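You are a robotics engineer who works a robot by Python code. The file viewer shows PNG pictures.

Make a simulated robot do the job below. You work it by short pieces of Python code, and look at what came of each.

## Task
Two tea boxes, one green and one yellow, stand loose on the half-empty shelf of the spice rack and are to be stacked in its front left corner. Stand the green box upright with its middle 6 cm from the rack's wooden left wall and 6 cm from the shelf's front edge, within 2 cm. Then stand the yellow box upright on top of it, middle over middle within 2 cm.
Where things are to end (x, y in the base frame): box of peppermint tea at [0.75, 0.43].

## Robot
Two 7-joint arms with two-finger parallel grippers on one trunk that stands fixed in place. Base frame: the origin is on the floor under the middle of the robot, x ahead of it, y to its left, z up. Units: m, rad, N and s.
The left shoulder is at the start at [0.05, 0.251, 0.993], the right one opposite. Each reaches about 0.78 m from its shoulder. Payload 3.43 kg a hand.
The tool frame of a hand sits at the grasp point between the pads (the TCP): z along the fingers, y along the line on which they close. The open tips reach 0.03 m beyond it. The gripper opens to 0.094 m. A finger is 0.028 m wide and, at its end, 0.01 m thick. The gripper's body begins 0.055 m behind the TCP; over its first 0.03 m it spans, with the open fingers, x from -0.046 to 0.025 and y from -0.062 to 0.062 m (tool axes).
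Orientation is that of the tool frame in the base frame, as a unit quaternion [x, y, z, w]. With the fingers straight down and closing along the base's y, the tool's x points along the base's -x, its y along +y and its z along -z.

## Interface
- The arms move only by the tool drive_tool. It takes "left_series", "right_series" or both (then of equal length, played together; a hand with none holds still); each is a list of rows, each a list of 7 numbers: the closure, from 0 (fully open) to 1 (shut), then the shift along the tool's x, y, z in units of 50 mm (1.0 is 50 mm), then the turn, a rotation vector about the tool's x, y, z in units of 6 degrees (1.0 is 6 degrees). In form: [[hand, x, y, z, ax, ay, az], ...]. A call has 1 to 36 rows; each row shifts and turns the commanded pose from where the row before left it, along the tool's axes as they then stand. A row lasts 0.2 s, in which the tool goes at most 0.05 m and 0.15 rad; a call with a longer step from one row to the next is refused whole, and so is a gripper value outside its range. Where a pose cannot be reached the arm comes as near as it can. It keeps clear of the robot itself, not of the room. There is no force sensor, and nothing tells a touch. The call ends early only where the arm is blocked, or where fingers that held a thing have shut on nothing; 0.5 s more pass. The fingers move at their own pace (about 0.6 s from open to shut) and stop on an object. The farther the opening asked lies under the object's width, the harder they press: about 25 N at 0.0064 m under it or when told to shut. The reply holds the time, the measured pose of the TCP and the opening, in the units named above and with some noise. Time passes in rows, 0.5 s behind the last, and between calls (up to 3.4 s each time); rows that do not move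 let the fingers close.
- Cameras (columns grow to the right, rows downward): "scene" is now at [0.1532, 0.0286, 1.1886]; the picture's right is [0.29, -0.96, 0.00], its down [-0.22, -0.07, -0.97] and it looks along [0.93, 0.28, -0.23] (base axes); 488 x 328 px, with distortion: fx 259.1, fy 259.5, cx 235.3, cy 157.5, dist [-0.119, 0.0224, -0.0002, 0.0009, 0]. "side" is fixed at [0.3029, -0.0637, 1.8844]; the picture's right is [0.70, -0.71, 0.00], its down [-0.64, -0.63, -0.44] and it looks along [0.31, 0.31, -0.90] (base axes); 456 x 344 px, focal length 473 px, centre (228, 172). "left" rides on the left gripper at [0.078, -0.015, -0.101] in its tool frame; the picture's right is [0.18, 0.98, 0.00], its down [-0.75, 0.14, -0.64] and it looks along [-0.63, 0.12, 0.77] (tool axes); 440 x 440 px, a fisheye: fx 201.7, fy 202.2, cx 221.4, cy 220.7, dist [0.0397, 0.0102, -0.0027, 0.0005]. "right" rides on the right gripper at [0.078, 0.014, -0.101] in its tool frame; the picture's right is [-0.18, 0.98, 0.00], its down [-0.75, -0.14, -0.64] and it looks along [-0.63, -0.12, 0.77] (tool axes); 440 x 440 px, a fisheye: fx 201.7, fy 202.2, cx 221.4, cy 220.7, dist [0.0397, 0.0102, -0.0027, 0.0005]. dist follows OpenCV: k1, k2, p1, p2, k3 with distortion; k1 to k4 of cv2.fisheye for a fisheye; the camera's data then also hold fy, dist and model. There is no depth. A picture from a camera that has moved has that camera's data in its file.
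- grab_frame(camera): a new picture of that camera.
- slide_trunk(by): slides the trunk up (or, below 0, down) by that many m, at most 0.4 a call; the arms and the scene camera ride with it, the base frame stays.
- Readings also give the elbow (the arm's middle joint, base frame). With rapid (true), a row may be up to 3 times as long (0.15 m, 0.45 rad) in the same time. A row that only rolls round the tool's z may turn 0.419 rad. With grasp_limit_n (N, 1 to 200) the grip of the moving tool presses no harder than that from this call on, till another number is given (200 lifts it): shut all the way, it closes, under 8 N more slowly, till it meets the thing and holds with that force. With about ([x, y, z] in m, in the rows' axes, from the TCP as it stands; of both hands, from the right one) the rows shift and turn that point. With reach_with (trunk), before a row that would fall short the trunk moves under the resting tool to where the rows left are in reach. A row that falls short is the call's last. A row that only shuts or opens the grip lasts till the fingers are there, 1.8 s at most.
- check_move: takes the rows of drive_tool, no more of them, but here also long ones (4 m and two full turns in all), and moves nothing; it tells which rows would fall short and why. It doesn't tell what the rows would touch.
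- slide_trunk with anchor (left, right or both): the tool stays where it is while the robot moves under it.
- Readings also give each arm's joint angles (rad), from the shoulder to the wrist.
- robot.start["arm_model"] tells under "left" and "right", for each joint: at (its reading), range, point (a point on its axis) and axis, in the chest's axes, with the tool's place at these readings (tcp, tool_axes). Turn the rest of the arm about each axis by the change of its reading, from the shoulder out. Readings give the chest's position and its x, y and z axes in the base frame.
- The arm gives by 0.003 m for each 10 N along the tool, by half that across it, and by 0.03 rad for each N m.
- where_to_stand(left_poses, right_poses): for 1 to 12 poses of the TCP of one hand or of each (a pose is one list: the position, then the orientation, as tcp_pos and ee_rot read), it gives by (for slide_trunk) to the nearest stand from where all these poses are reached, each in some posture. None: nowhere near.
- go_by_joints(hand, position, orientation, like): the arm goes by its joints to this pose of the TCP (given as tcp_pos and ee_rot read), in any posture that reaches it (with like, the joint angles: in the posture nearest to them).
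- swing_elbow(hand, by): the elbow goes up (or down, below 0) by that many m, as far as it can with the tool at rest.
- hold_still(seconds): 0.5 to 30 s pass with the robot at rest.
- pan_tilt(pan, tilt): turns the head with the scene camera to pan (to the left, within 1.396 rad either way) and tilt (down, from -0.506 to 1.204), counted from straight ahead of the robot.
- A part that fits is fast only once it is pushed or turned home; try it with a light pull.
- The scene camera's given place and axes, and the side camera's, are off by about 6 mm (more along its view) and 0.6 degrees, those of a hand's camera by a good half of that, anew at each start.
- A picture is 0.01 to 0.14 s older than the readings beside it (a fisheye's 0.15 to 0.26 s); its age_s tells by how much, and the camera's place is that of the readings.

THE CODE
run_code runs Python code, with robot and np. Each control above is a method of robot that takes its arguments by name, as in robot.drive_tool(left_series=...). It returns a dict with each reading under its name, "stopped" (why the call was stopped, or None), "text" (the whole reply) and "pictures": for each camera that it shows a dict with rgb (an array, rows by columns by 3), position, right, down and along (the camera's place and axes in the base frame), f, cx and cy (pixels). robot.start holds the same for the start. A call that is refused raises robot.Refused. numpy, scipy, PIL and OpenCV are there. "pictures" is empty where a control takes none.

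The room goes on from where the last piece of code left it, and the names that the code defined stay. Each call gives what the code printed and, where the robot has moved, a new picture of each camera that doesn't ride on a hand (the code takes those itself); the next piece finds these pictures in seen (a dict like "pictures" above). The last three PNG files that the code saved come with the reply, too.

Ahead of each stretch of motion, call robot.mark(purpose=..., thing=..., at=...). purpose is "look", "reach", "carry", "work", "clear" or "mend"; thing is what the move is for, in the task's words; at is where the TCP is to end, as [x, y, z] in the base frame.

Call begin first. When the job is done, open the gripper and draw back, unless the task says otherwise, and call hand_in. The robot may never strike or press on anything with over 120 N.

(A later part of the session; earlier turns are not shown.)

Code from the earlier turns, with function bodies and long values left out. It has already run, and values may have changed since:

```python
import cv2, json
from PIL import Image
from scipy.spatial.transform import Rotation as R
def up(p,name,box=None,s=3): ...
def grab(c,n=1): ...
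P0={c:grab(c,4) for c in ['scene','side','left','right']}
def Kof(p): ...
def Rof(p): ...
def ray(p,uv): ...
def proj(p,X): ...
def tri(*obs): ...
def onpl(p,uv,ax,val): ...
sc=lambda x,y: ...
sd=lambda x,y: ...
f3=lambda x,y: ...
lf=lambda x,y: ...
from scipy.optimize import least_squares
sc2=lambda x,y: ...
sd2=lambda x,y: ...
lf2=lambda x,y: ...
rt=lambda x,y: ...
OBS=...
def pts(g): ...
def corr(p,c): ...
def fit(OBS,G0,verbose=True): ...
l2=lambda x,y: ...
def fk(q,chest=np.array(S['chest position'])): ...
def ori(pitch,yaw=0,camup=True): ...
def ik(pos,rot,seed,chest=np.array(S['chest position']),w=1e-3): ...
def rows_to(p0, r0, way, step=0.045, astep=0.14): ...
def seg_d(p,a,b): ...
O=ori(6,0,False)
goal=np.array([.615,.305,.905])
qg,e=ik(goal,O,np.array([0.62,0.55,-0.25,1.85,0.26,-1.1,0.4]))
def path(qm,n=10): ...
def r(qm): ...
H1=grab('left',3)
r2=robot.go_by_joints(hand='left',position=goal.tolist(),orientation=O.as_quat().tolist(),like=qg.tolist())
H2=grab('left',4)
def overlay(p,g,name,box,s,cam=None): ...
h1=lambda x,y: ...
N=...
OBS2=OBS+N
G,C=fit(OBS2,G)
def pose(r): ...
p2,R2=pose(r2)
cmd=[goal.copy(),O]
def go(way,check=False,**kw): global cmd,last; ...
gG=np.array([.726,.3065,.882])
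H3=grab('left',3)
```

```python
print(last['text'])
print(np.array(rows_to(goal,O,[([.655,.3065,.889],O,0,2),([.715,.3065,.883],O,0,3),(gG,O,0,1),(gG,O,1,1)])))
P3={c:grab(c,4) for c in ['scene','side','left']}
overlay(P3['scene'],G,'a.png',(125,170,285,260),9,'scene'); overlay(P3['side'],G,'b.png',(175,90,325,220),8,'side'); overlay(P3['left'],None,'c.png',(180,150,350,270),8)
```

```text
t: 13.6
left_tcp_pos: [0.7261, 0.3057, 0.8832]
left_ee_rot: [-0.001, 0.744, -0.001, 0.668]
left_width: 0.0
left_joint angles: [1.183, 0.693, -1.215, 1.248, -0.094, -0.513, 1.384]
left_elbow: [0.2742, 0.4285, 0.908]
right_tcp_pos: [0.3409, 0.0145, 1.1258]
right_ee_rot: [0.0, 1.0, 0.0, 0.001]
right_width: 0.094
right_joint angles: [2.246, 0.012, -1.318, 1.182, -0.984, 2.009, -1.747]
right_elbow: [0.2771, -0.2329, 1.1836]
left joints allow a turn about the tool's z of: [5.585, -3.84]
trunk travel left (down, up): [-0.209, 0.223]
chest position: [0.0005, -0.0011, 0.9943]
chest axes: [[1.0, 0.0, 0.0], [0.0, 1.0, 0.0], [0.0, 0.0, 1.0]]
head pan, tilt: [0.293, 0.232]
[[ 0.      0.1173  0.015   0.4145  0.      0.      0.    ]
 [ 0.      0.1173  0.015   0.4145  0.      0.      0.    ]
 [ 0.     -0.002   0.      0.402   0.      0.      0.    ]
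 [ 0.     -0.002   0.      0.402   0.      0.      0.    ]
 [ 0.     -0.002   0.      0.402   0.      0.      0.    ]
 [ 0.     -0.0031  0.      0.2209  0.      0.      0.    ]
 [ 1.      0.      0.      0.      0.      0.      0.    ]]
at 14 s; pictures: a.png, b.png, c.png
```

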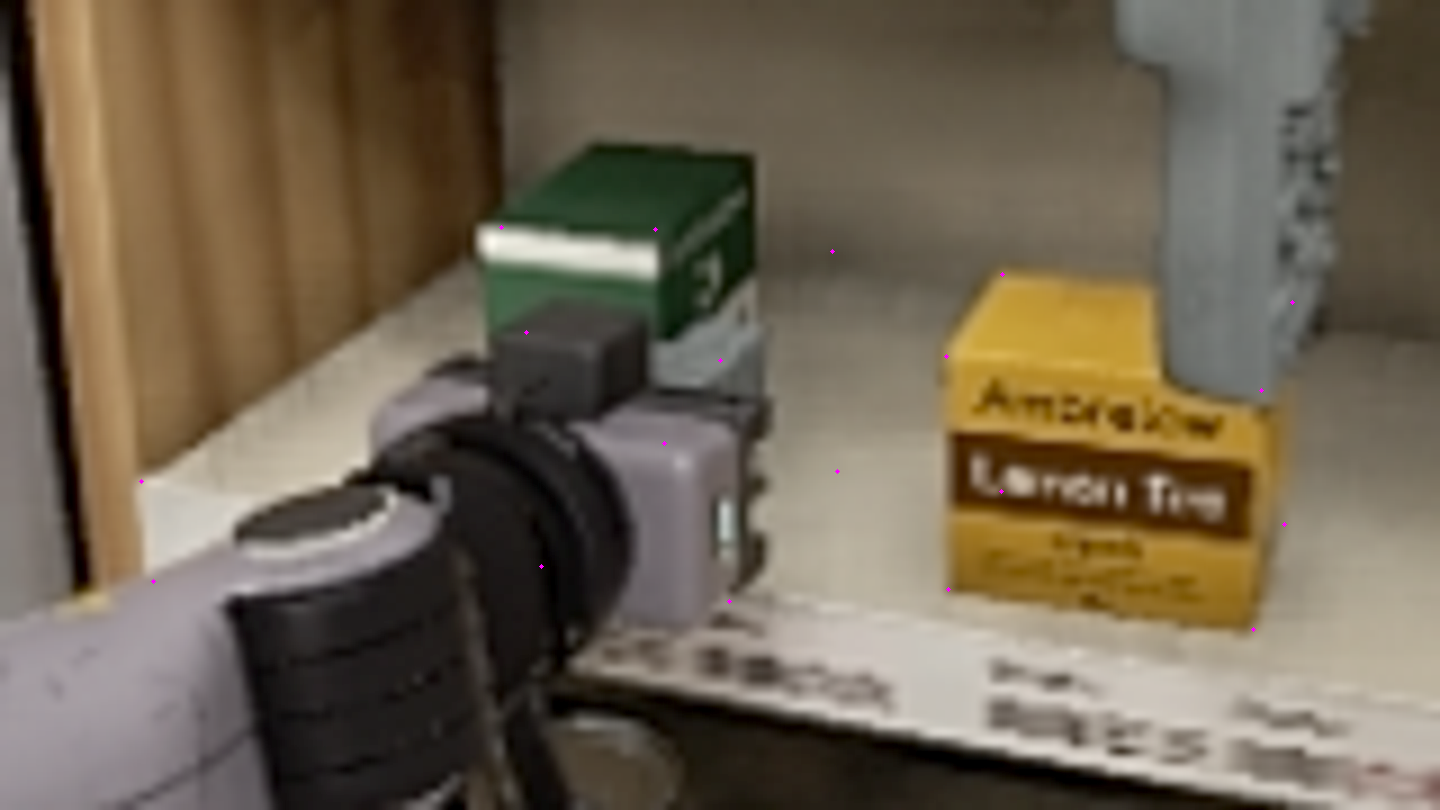

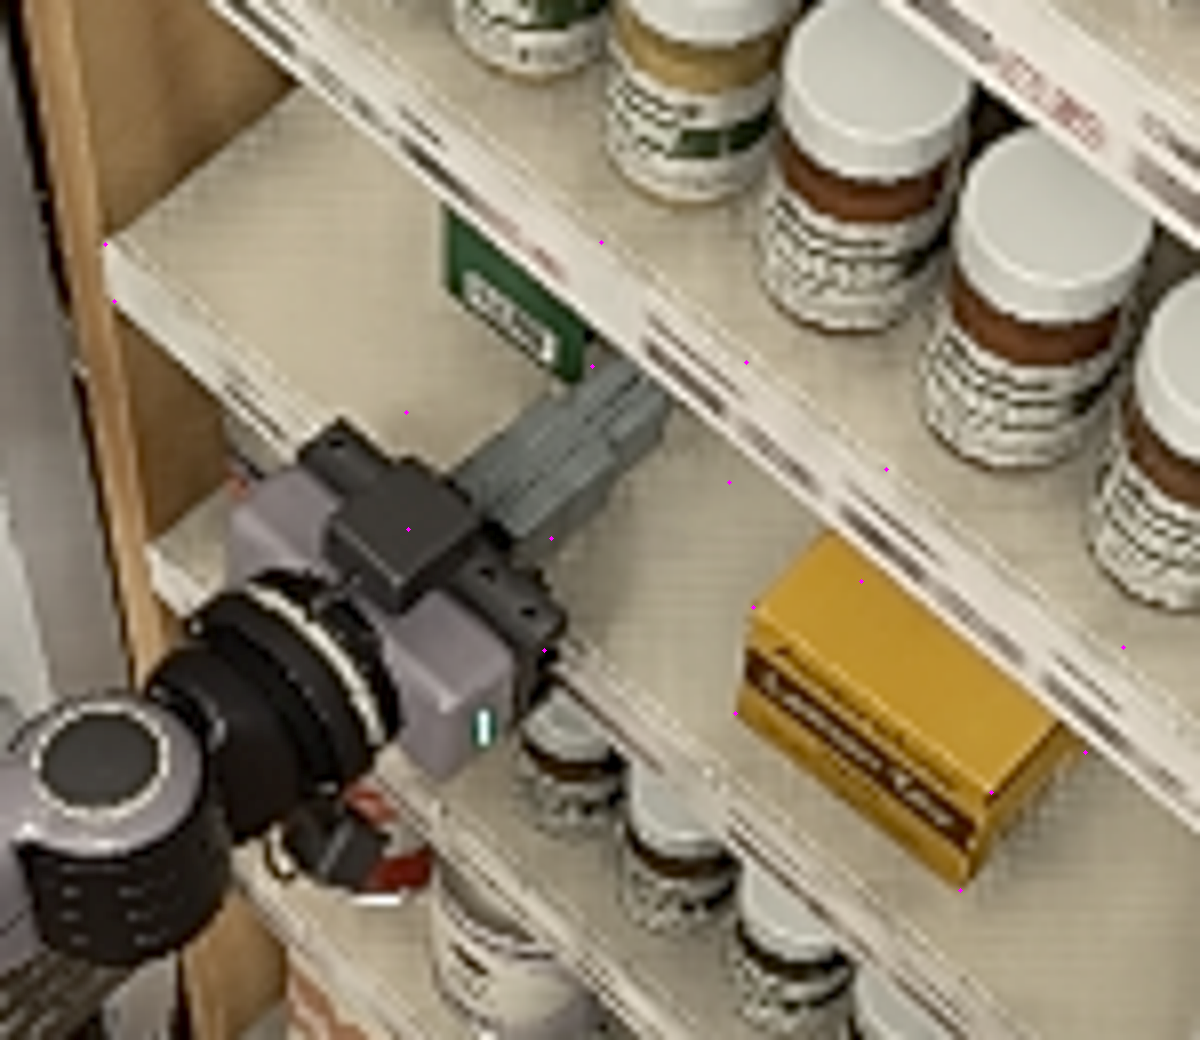

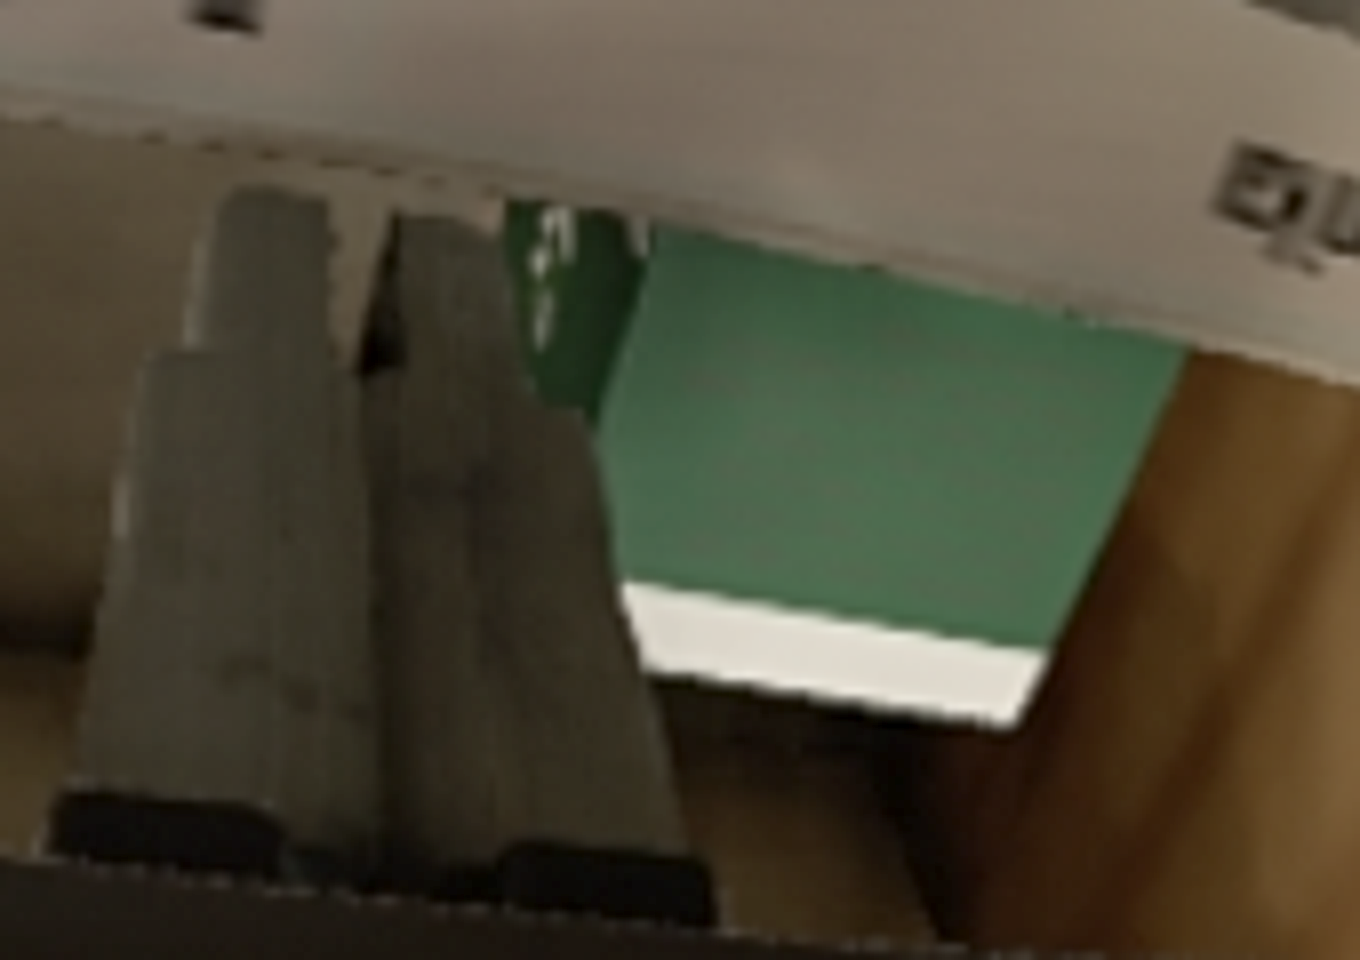

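```python
sc3=lambda x,y:(125+x/9-.5,170+y/9-.5); h3=lambda x,y:(180+x/8-.5,150+y/8-.5)
def fitbox(obs,keys,g0):
    def res(x):
        g=dict(g0); g.update(zip(keys,x)); P=pts(g)
        return np.concatenate([proj(corr(p,C[c]),P[k])[0]-uv for c,p,k,uv in obs])
    s=least_squares(res,[g0[k] for k in keys],x_scale=.01); g=dict(g0); g.update(zip(keys,s.x))
    print(dict(zip(keys,s.x.round(4))),'sd',.5*np.sqrt(np.diag(np.linalg.pinv(s.jac.T@s.jac))),'res',s.fun.round(1)); return g
ob=[('scene',P3['scene'],k,sc3(*v)) for k,v in dict(gTFL=(478,225),gTFR=(659,243),gTBL=(594,141),gTBR=(756,154)).items()]
ob+=[('side',P3['side'],k,sd(*v)) for k,v in dict(gBFL=(446,285),gBFR=(575,386)).items()]
ob+=[('left',P3['left'],'gTFL',h3(1015,727))]
G3=fitbox(ob,['gx','gy','gyaw'],G)
print({k:v for k,v in pts(G3).items() if k.startswith('gT')})
```

```text
{'gx': np.float64(0.8028), 'gy': np.float64(0.3636), 'gyaw': np.float64(0.0132)} sd [0.0006 0.0006 0.0133] res [-0.3 -0.6 -1.4 -0.2 -0.3 -0.4 -0.7  0.1 -0.8 -0.7 -0.1  0.5 -1.4 -0. ]
{'gTFL': array([0.7608, 0.3928, 0.9175]), 'gTFR': array([0.7616, 0.3333, 0.9175]), 'gTBL': array([0.844 , 0.3939, 0.9175]), 'gTBR': array([0.8448, 0.3344, 0.9175])}
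at 14 s; pictures: none, as the robot has not moved
```

```python
O2=ori(20,0.7,False); gG=np.array([.790,.3645,.884])
pre=np.array([.712,.3635,.890])
way=[([.712,.312,.884],ori(9,0,False),1,1),([.706,.338,.888],ori(15,.3,False),0,2),(pre,O2,0,2)]
go(way+[(gG,O2,0,3),(gG+[0,0,.012],O2,0),([.74,.421,.884],O2,0,2)],check=True)
robot.mark(purpose='mend',thing='green tea box',at=gG.tolist())
go(way,grasp_limit_n=12)
H4=grab('left',3); overlay(H4,G3,'a.png',(0,0,440,440),3,'left')
p=grab('side',3); overlay(p,G3,'b.png',(150,90,300,220),8,'side')
p=grab('scene',3); overlay(p,G3,'c.png',(100,170,260,290),8,'scene')
```

```text
every row is in reach
stopped None pos [0.7115 0.3641 0.8918] err [-0.0005  0.0006  0.0018] rot err [-0.0082 -0.2094 -0.2869] w 0.0941 [1.417, 0.841, -1.445, 1.26, 0.595, -0.525, 0.955] [0.2605, 0.4586, 0.9624] [0.0005, -0.0011, 0.9943]
at 15 s; pictures: scene, side, a.png, b.png, c.png
```

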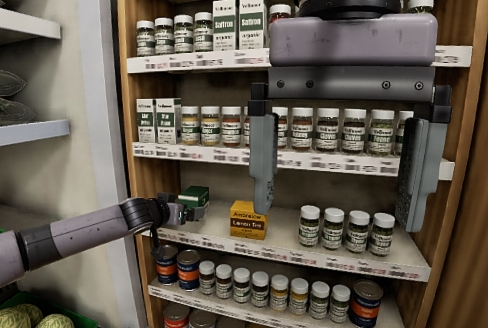

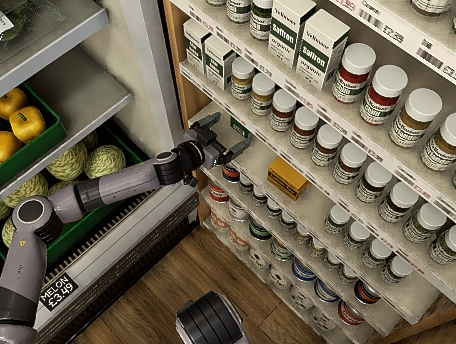

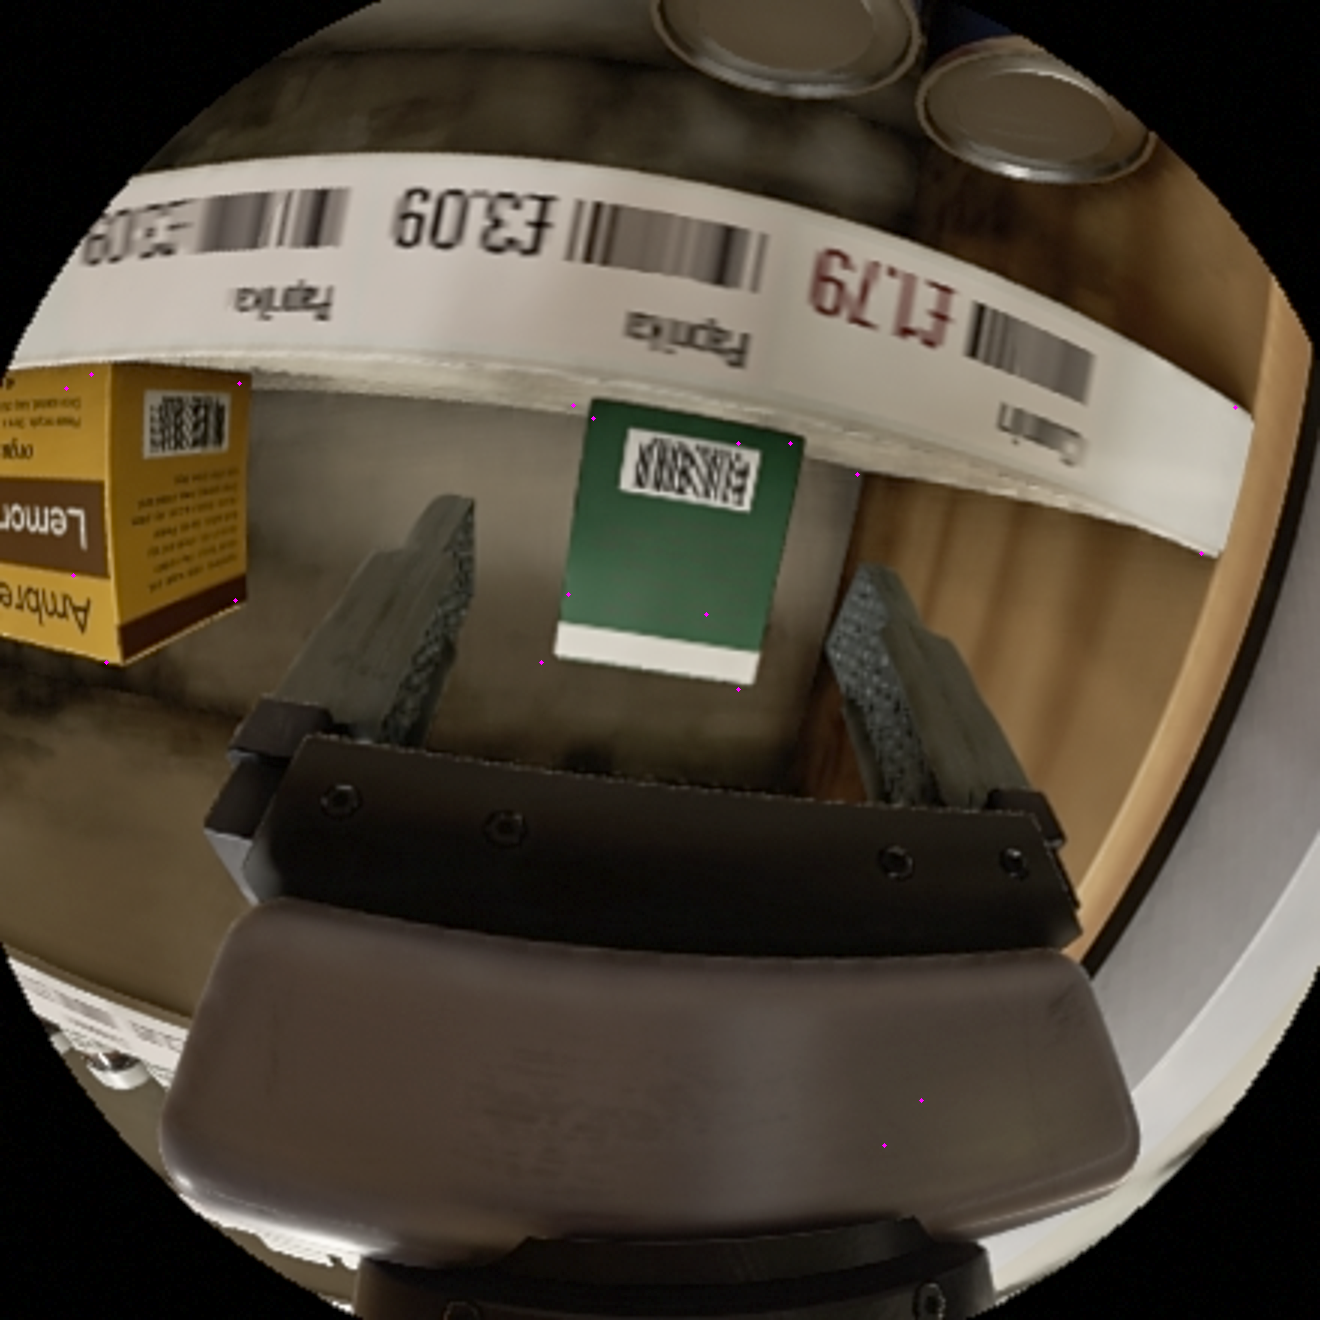

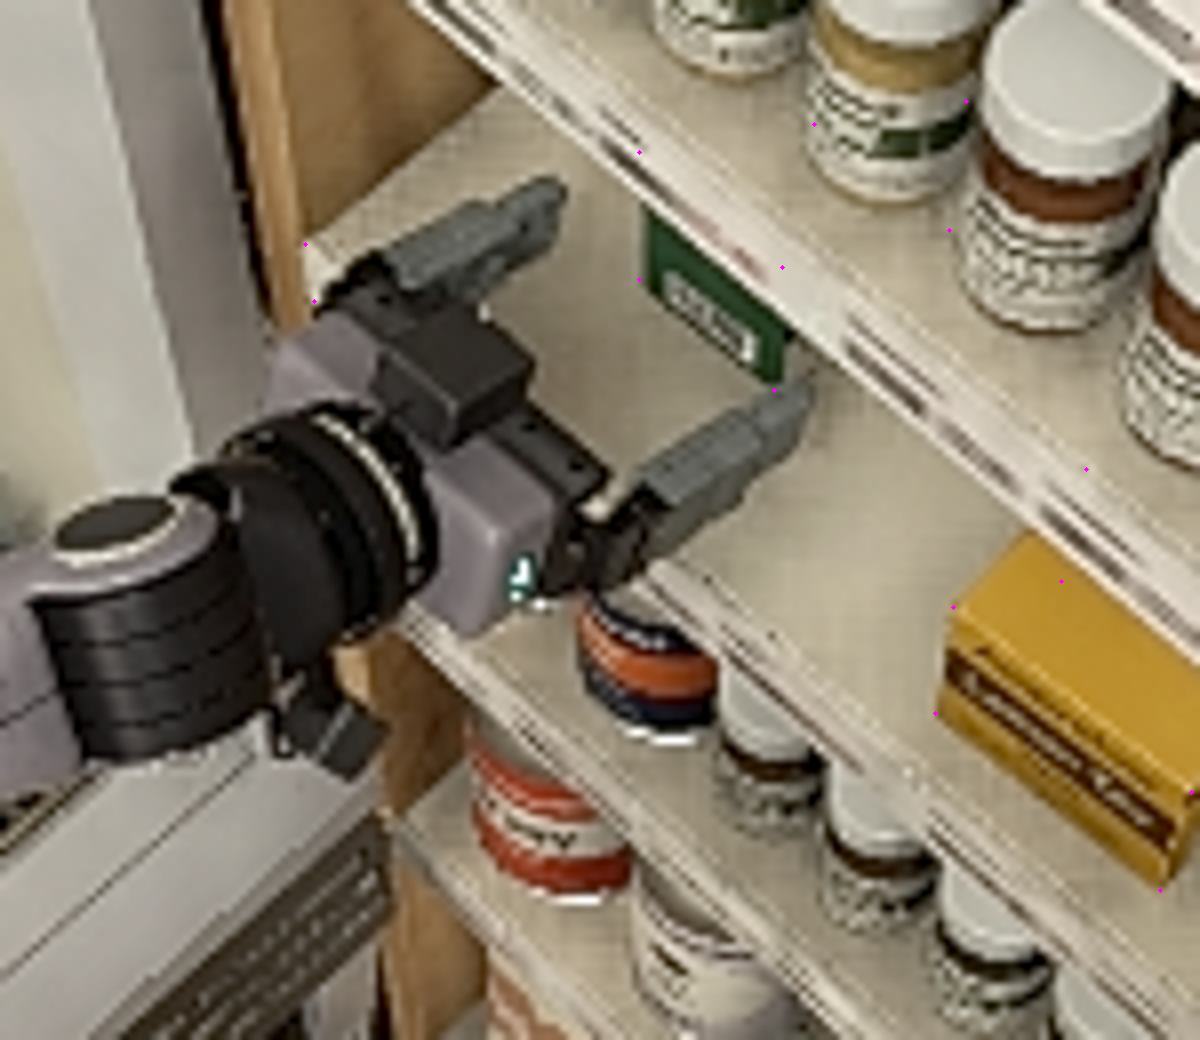

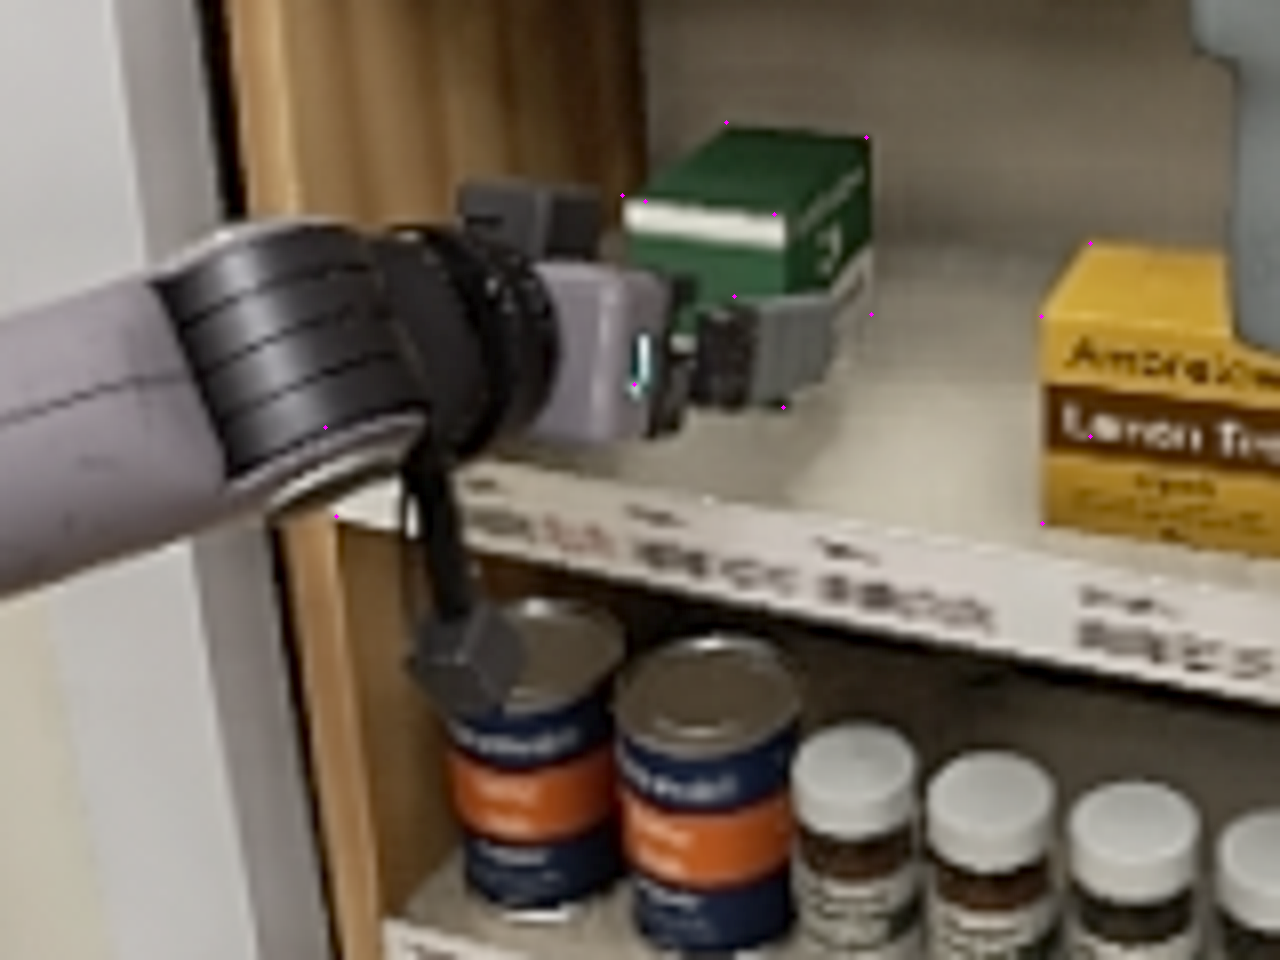

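```python
gG=np.array([.790,.3665,.884])
go([([.78,.3663,.885],O2,0,3),(gG,O2,0,1),(gG,O2,1,1)],grasp_limit_n=12)
H5=grab('left',3); overlay(H5,G3,'a.png',(0,0,440,440),3,'left')
p=grab('side',3); overlay(p,G3,'b.png',(150,90,300,220),8,'side')
p=grab('scene',3); overlay(p,G3,'c.png',(100,170,260,290),8,'scene')
```

```text
stopped None pos [0.7893 0.3664 0.886 ] err [-0.0007 -0.0001  0.002 ] rot err [ 0.0768 -0.3026  0.1914] w 0.0631 [1.501, 0.48, -1.599, 0.574, 1.208, -0.283, 0.403] [0.3234, 0.3699, 0.975] [0.0005, -0.0011, 0.9942]
at 18 s; pictures: scene, side, a.png, b.png, c.png
```

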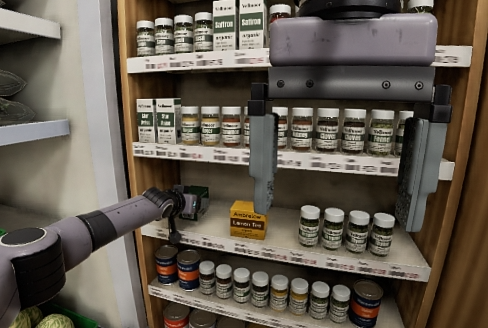

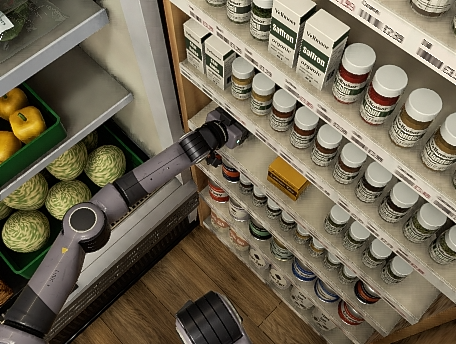

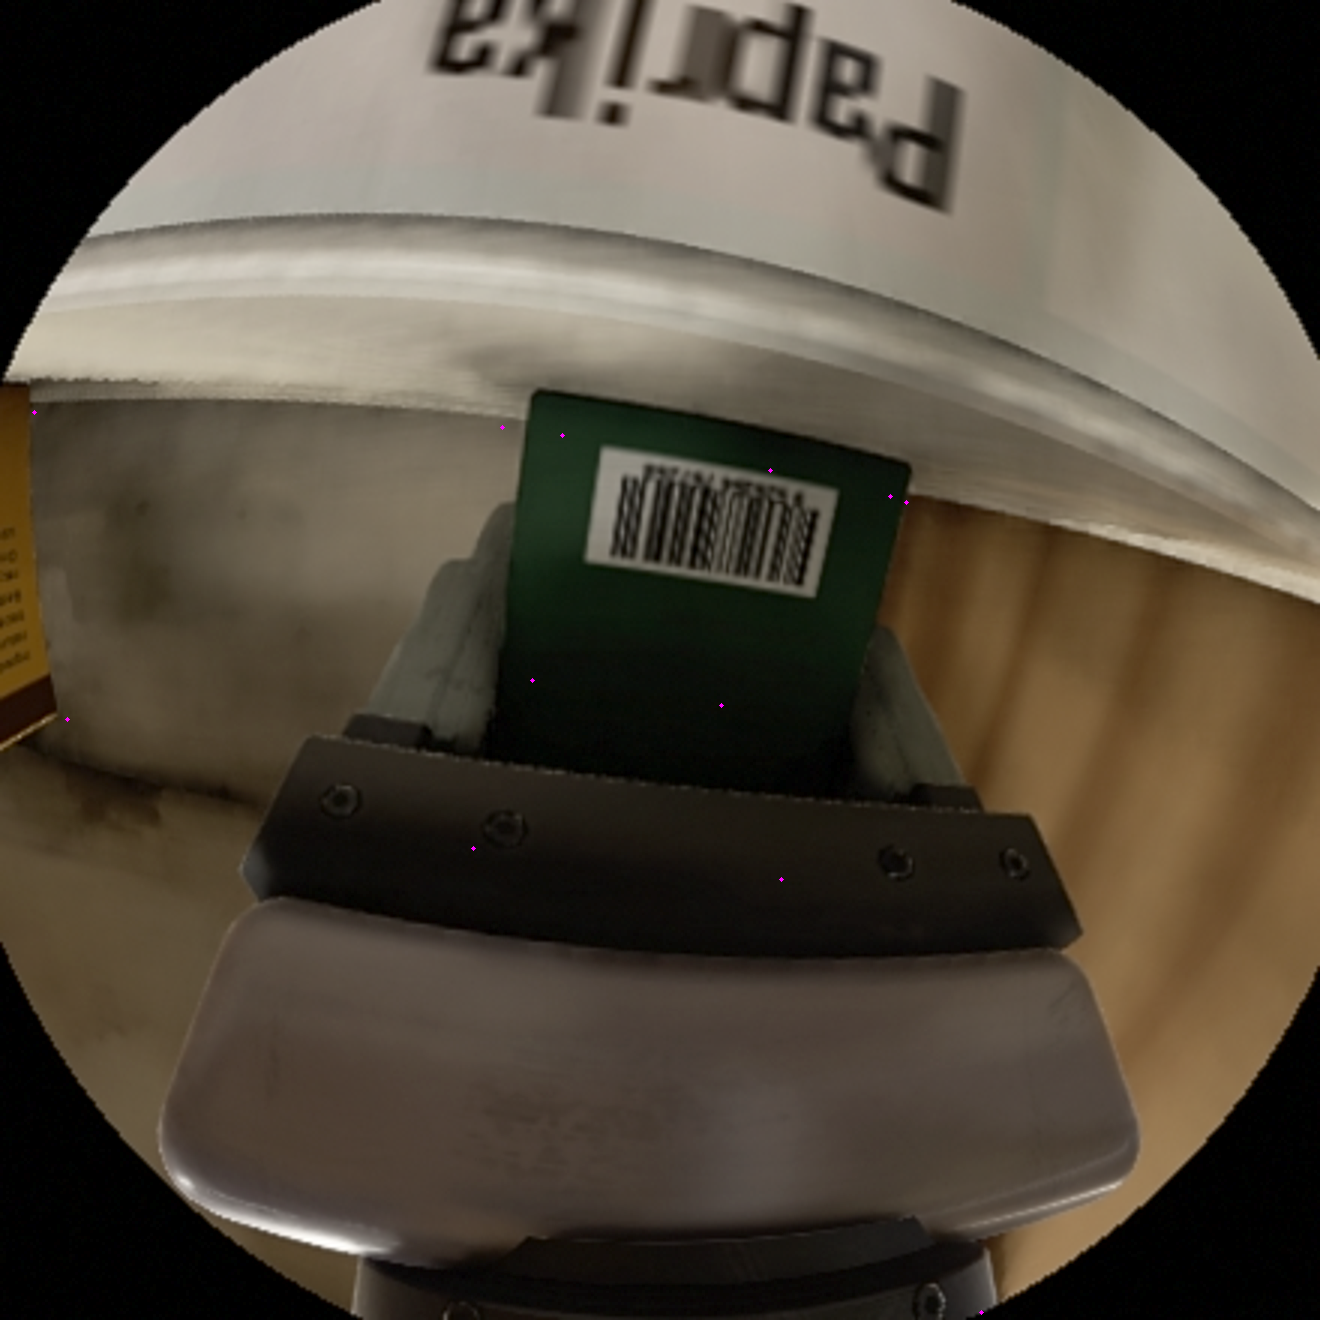

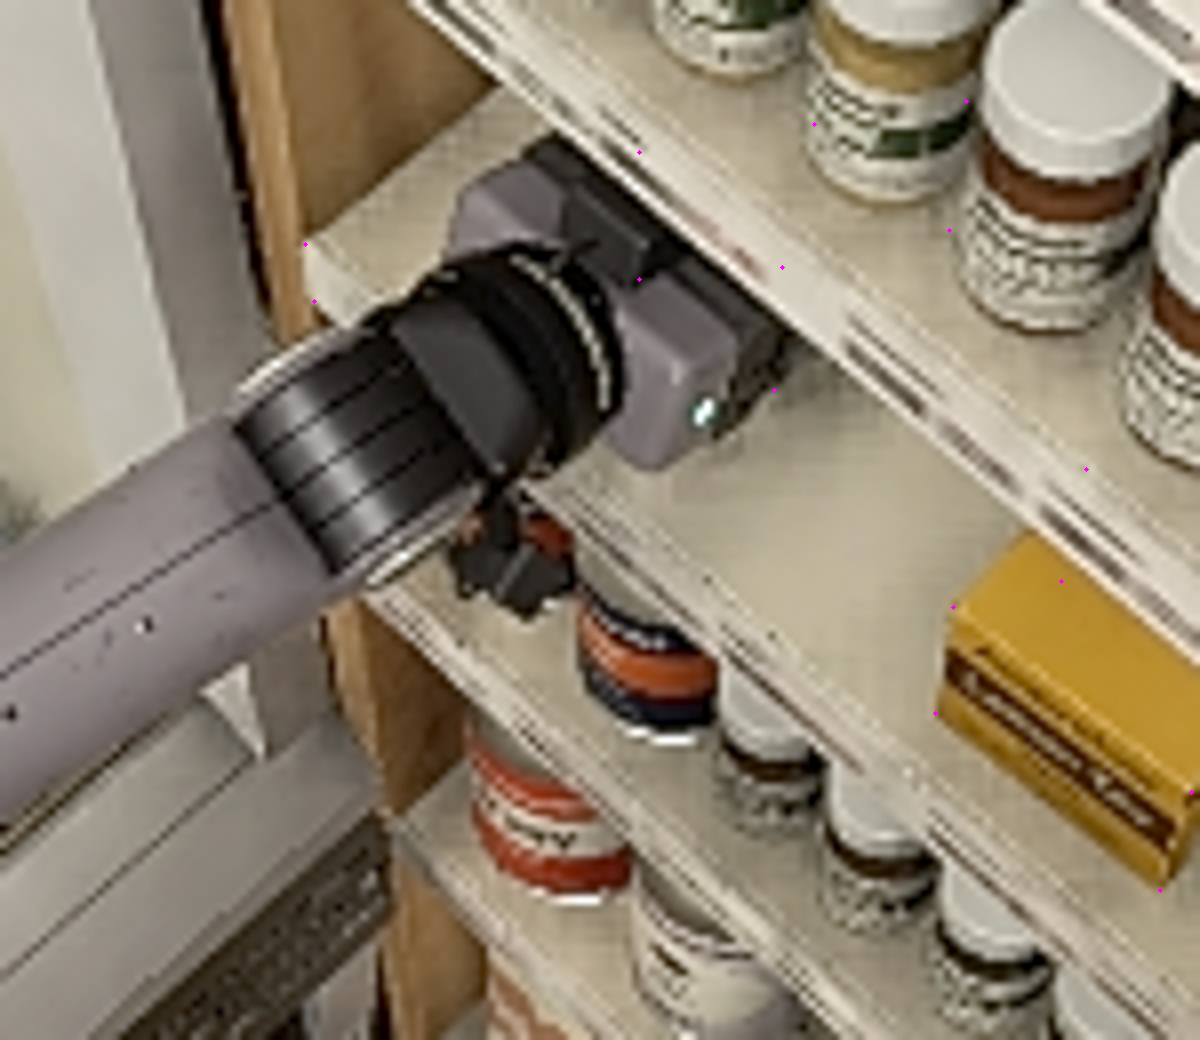

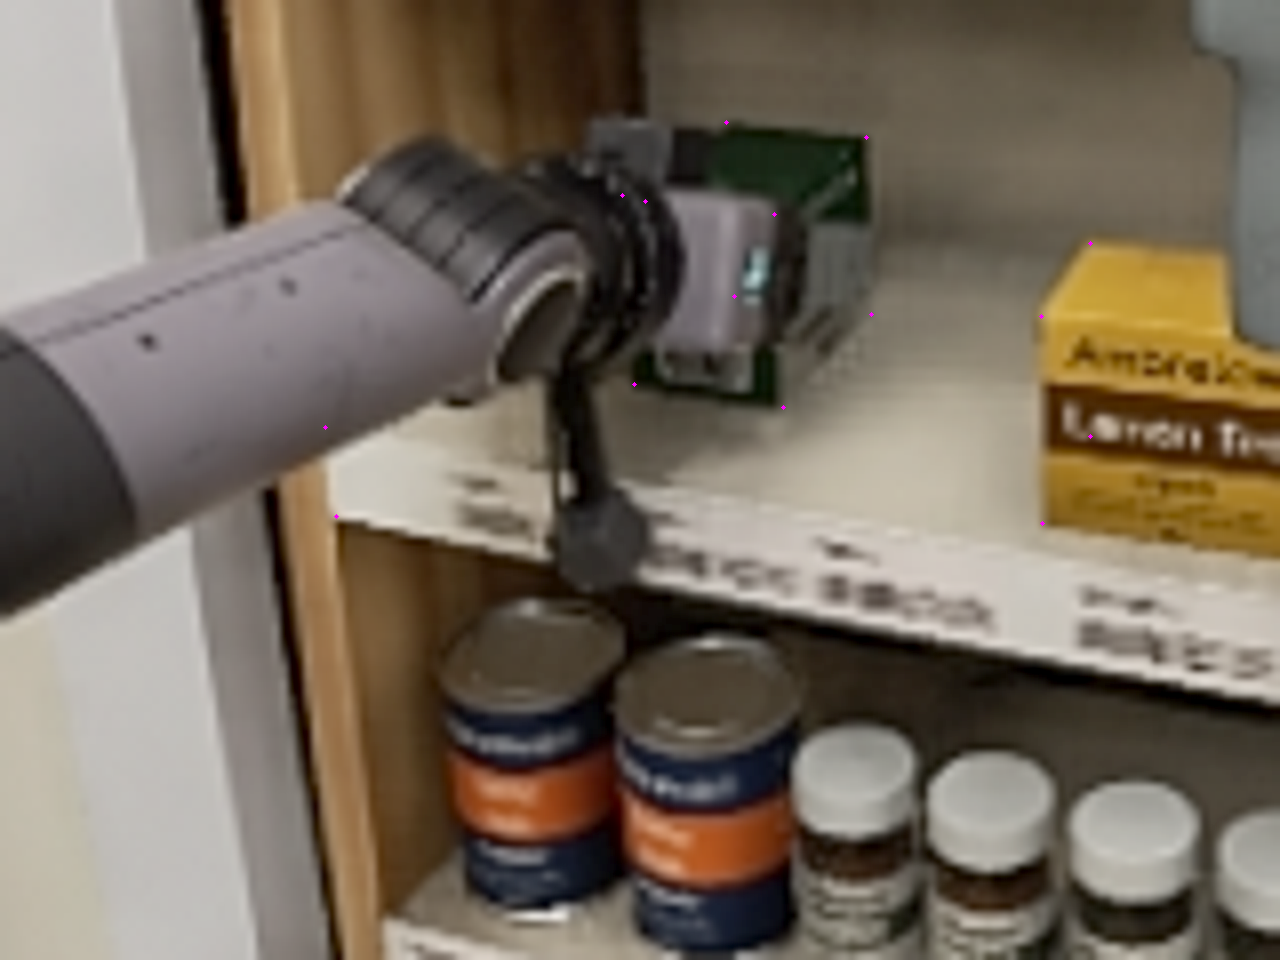

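```python
O3=ori(20,0,False)
pG=np.array([.739,.4215,.8825])
robot.mark(purpose='carry',thing='green tea box',at=pG.tolist())
go([([.787,.368,.896],O2,1,1),([.741,.419,.897],O3,1,4),(pG+[0,0,.005],O3,1,1),(pG,O3,1,2)],grasp_limit_n=12)
G5=dict(G3); G5.update(gx=.752,gy=.4215,gyaw=0)
H6=grab('left',3); overlay(H6,G5,'a.png',(0,0,440,440),3,'left')
p=grab('side',3); overlay(p,G5,'b.png',(130,70,280,200),8,'side')
p=grab('scene',3); overlay(p,G5,'c.png',(100,170,260,290),8,'scene')
print(robot.grab_frame(camera='left')['text'])
```

```text
stopped None pos [0.7403 0.4223 0.8849] err [0.0013 0.0008 0.0024] rot err [ 0.0657 -0.2094 -0.0939] w 0.0631 [1.501, 0.778, -1.609, 0.932, 1.052, -0.288, 0.564] [0.2743, 0.4479, 0.9794] [-0.0005, 0.001, 0.9938]
taken
at 20 s; pictures: scene, side, a.png, b.png, c.png
```

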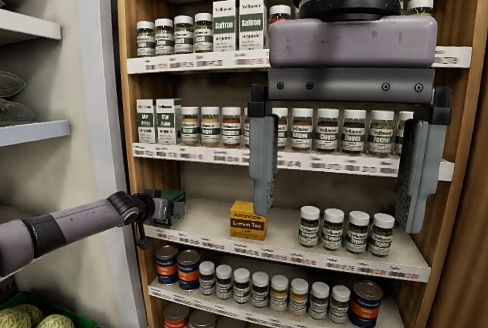

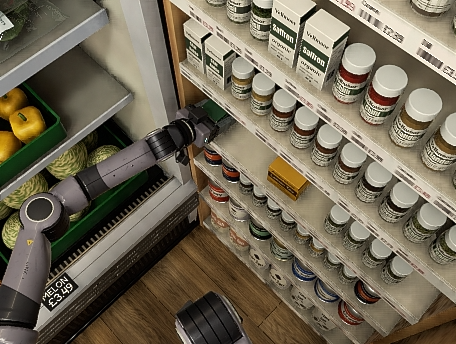

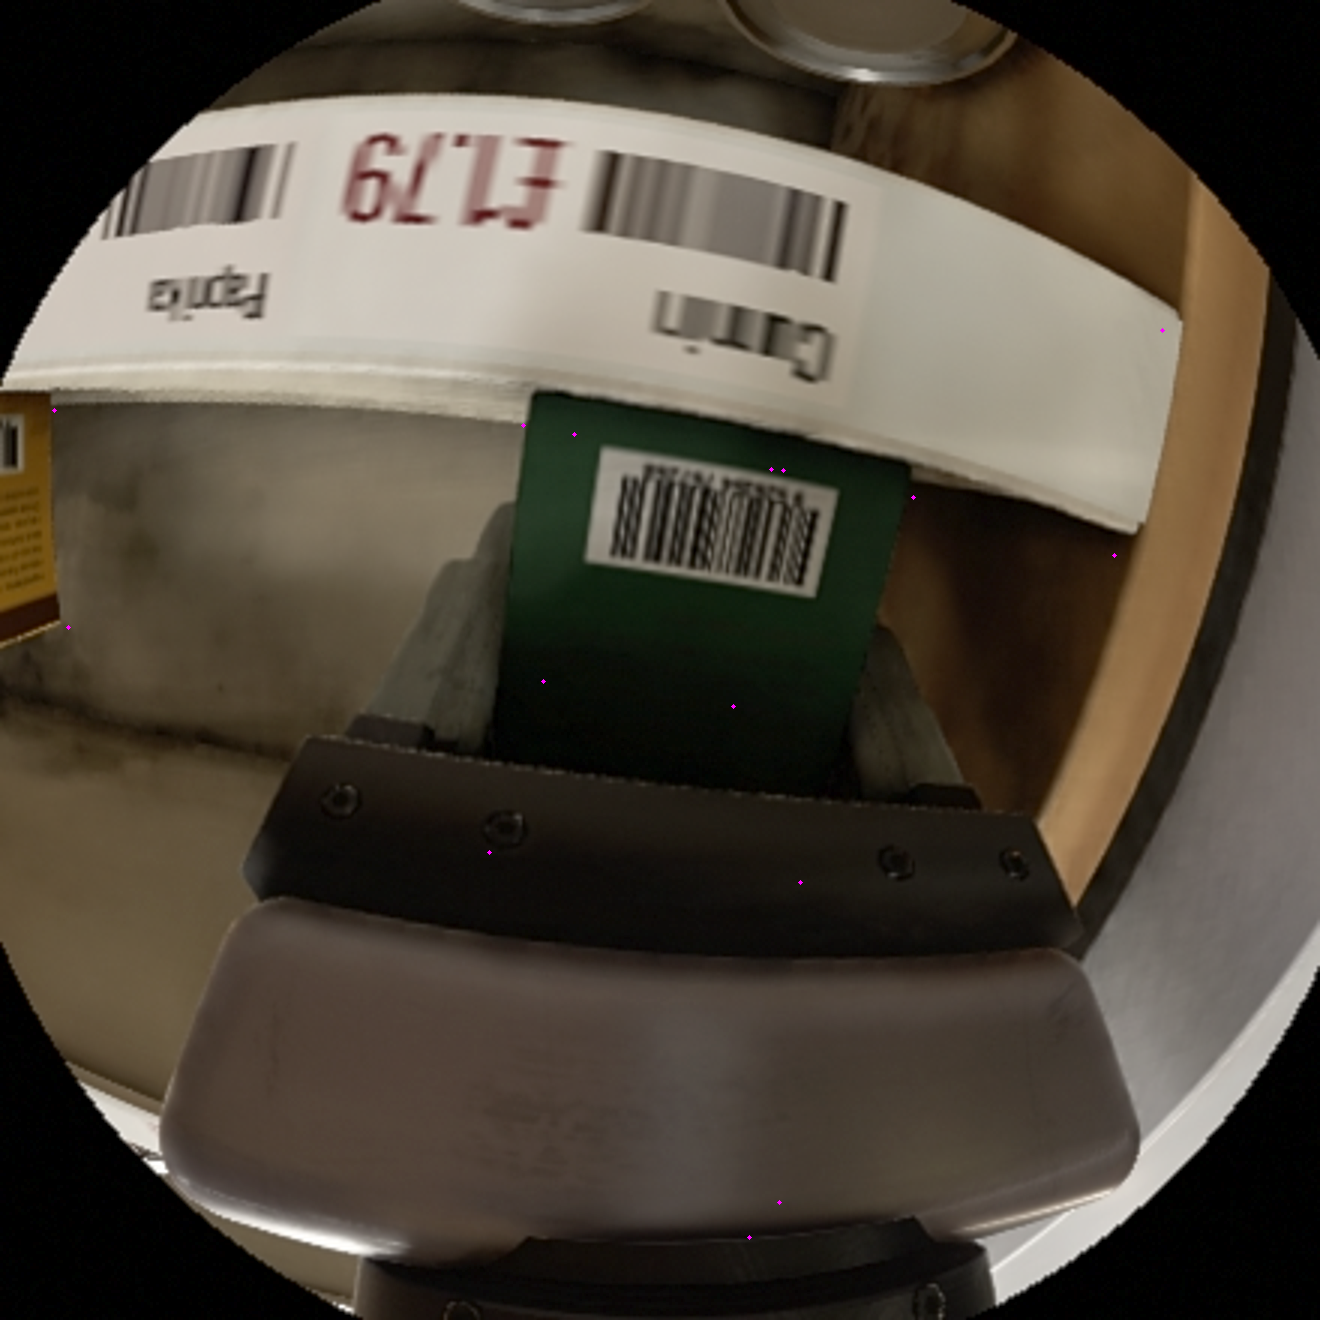

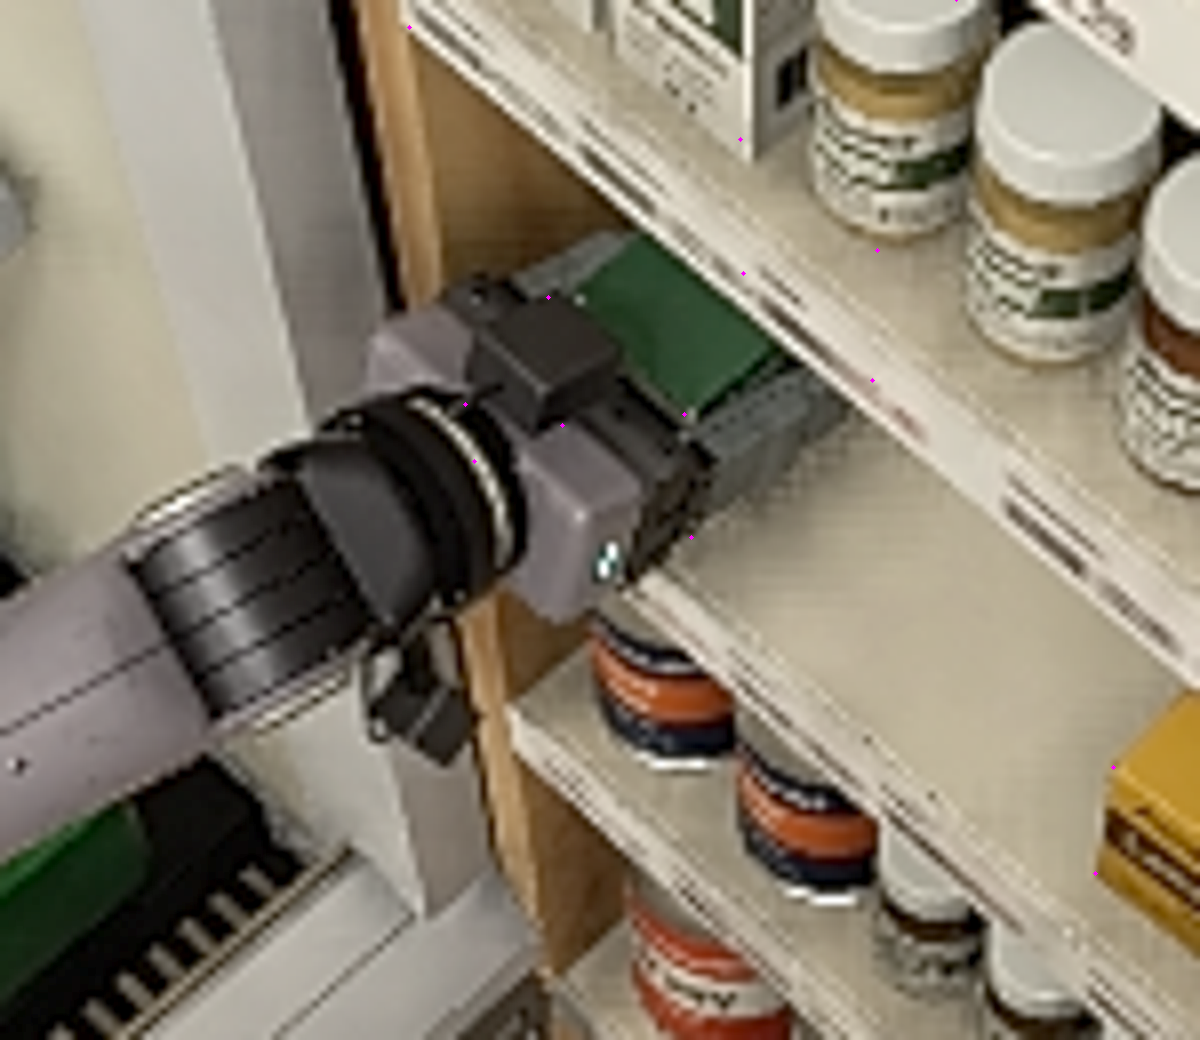

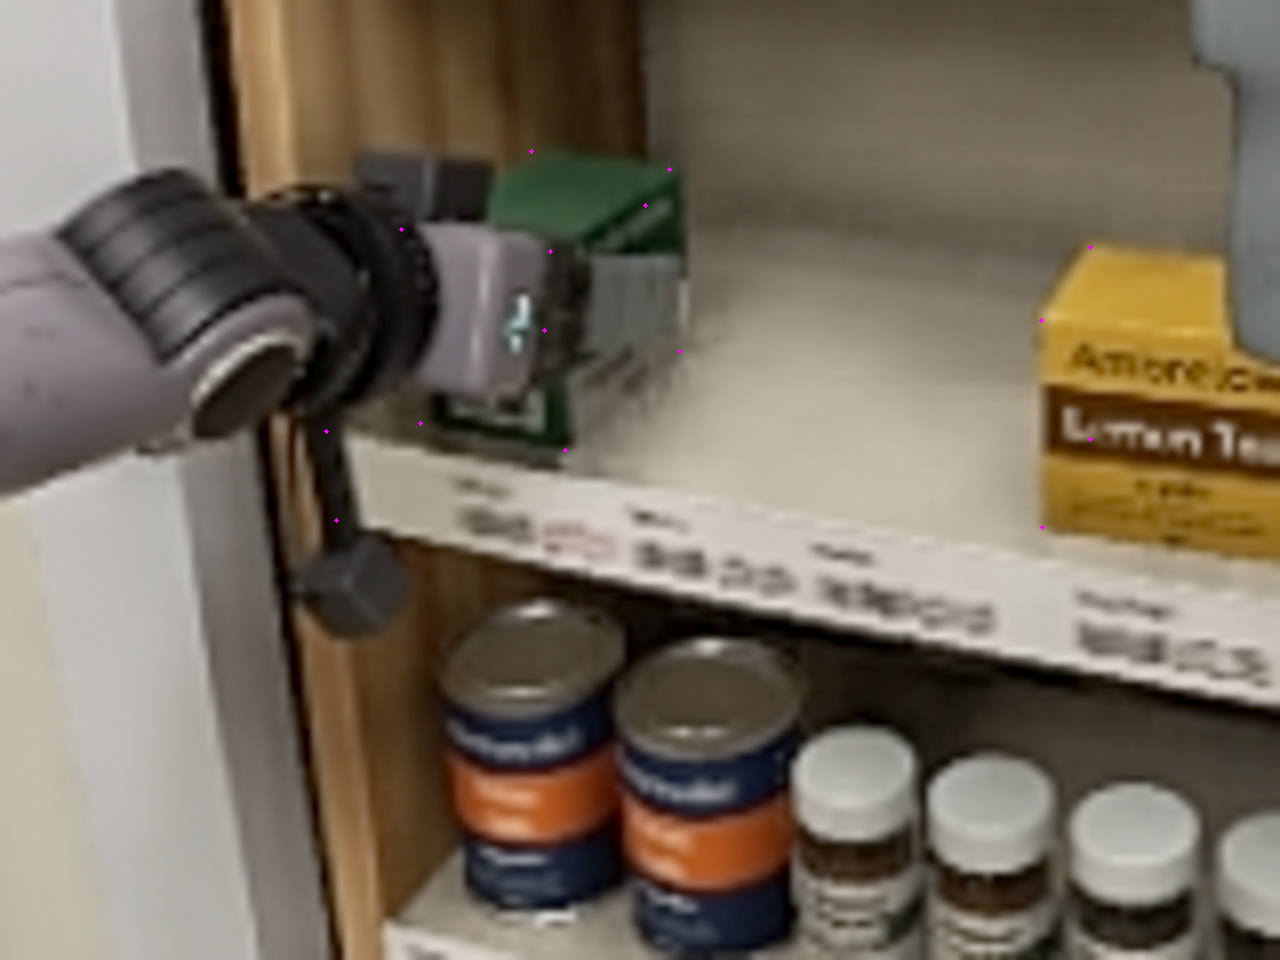

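```python
def zoom(p,name,box,s,gam=.5):
    im=np.array(Image.fromarray(p['rgb']).crop(box).resize(((box[2]-box[0])*s,(box[3]-box[1])*s),Image.BICUBIC))
    Image.fromarray((255*(im/255.)**gam).astype(np.uint8)).save(name)
zoom(H4,'a.png',(60,150,370,330),6); zoom(P3['left'],'b.png',(60,150,370,330),6); zoom(P0['left'],'c.png',(60,150,370,330),6,.7)
```

```text
at 20 s; pictures: a.png, b.png, c.png
```

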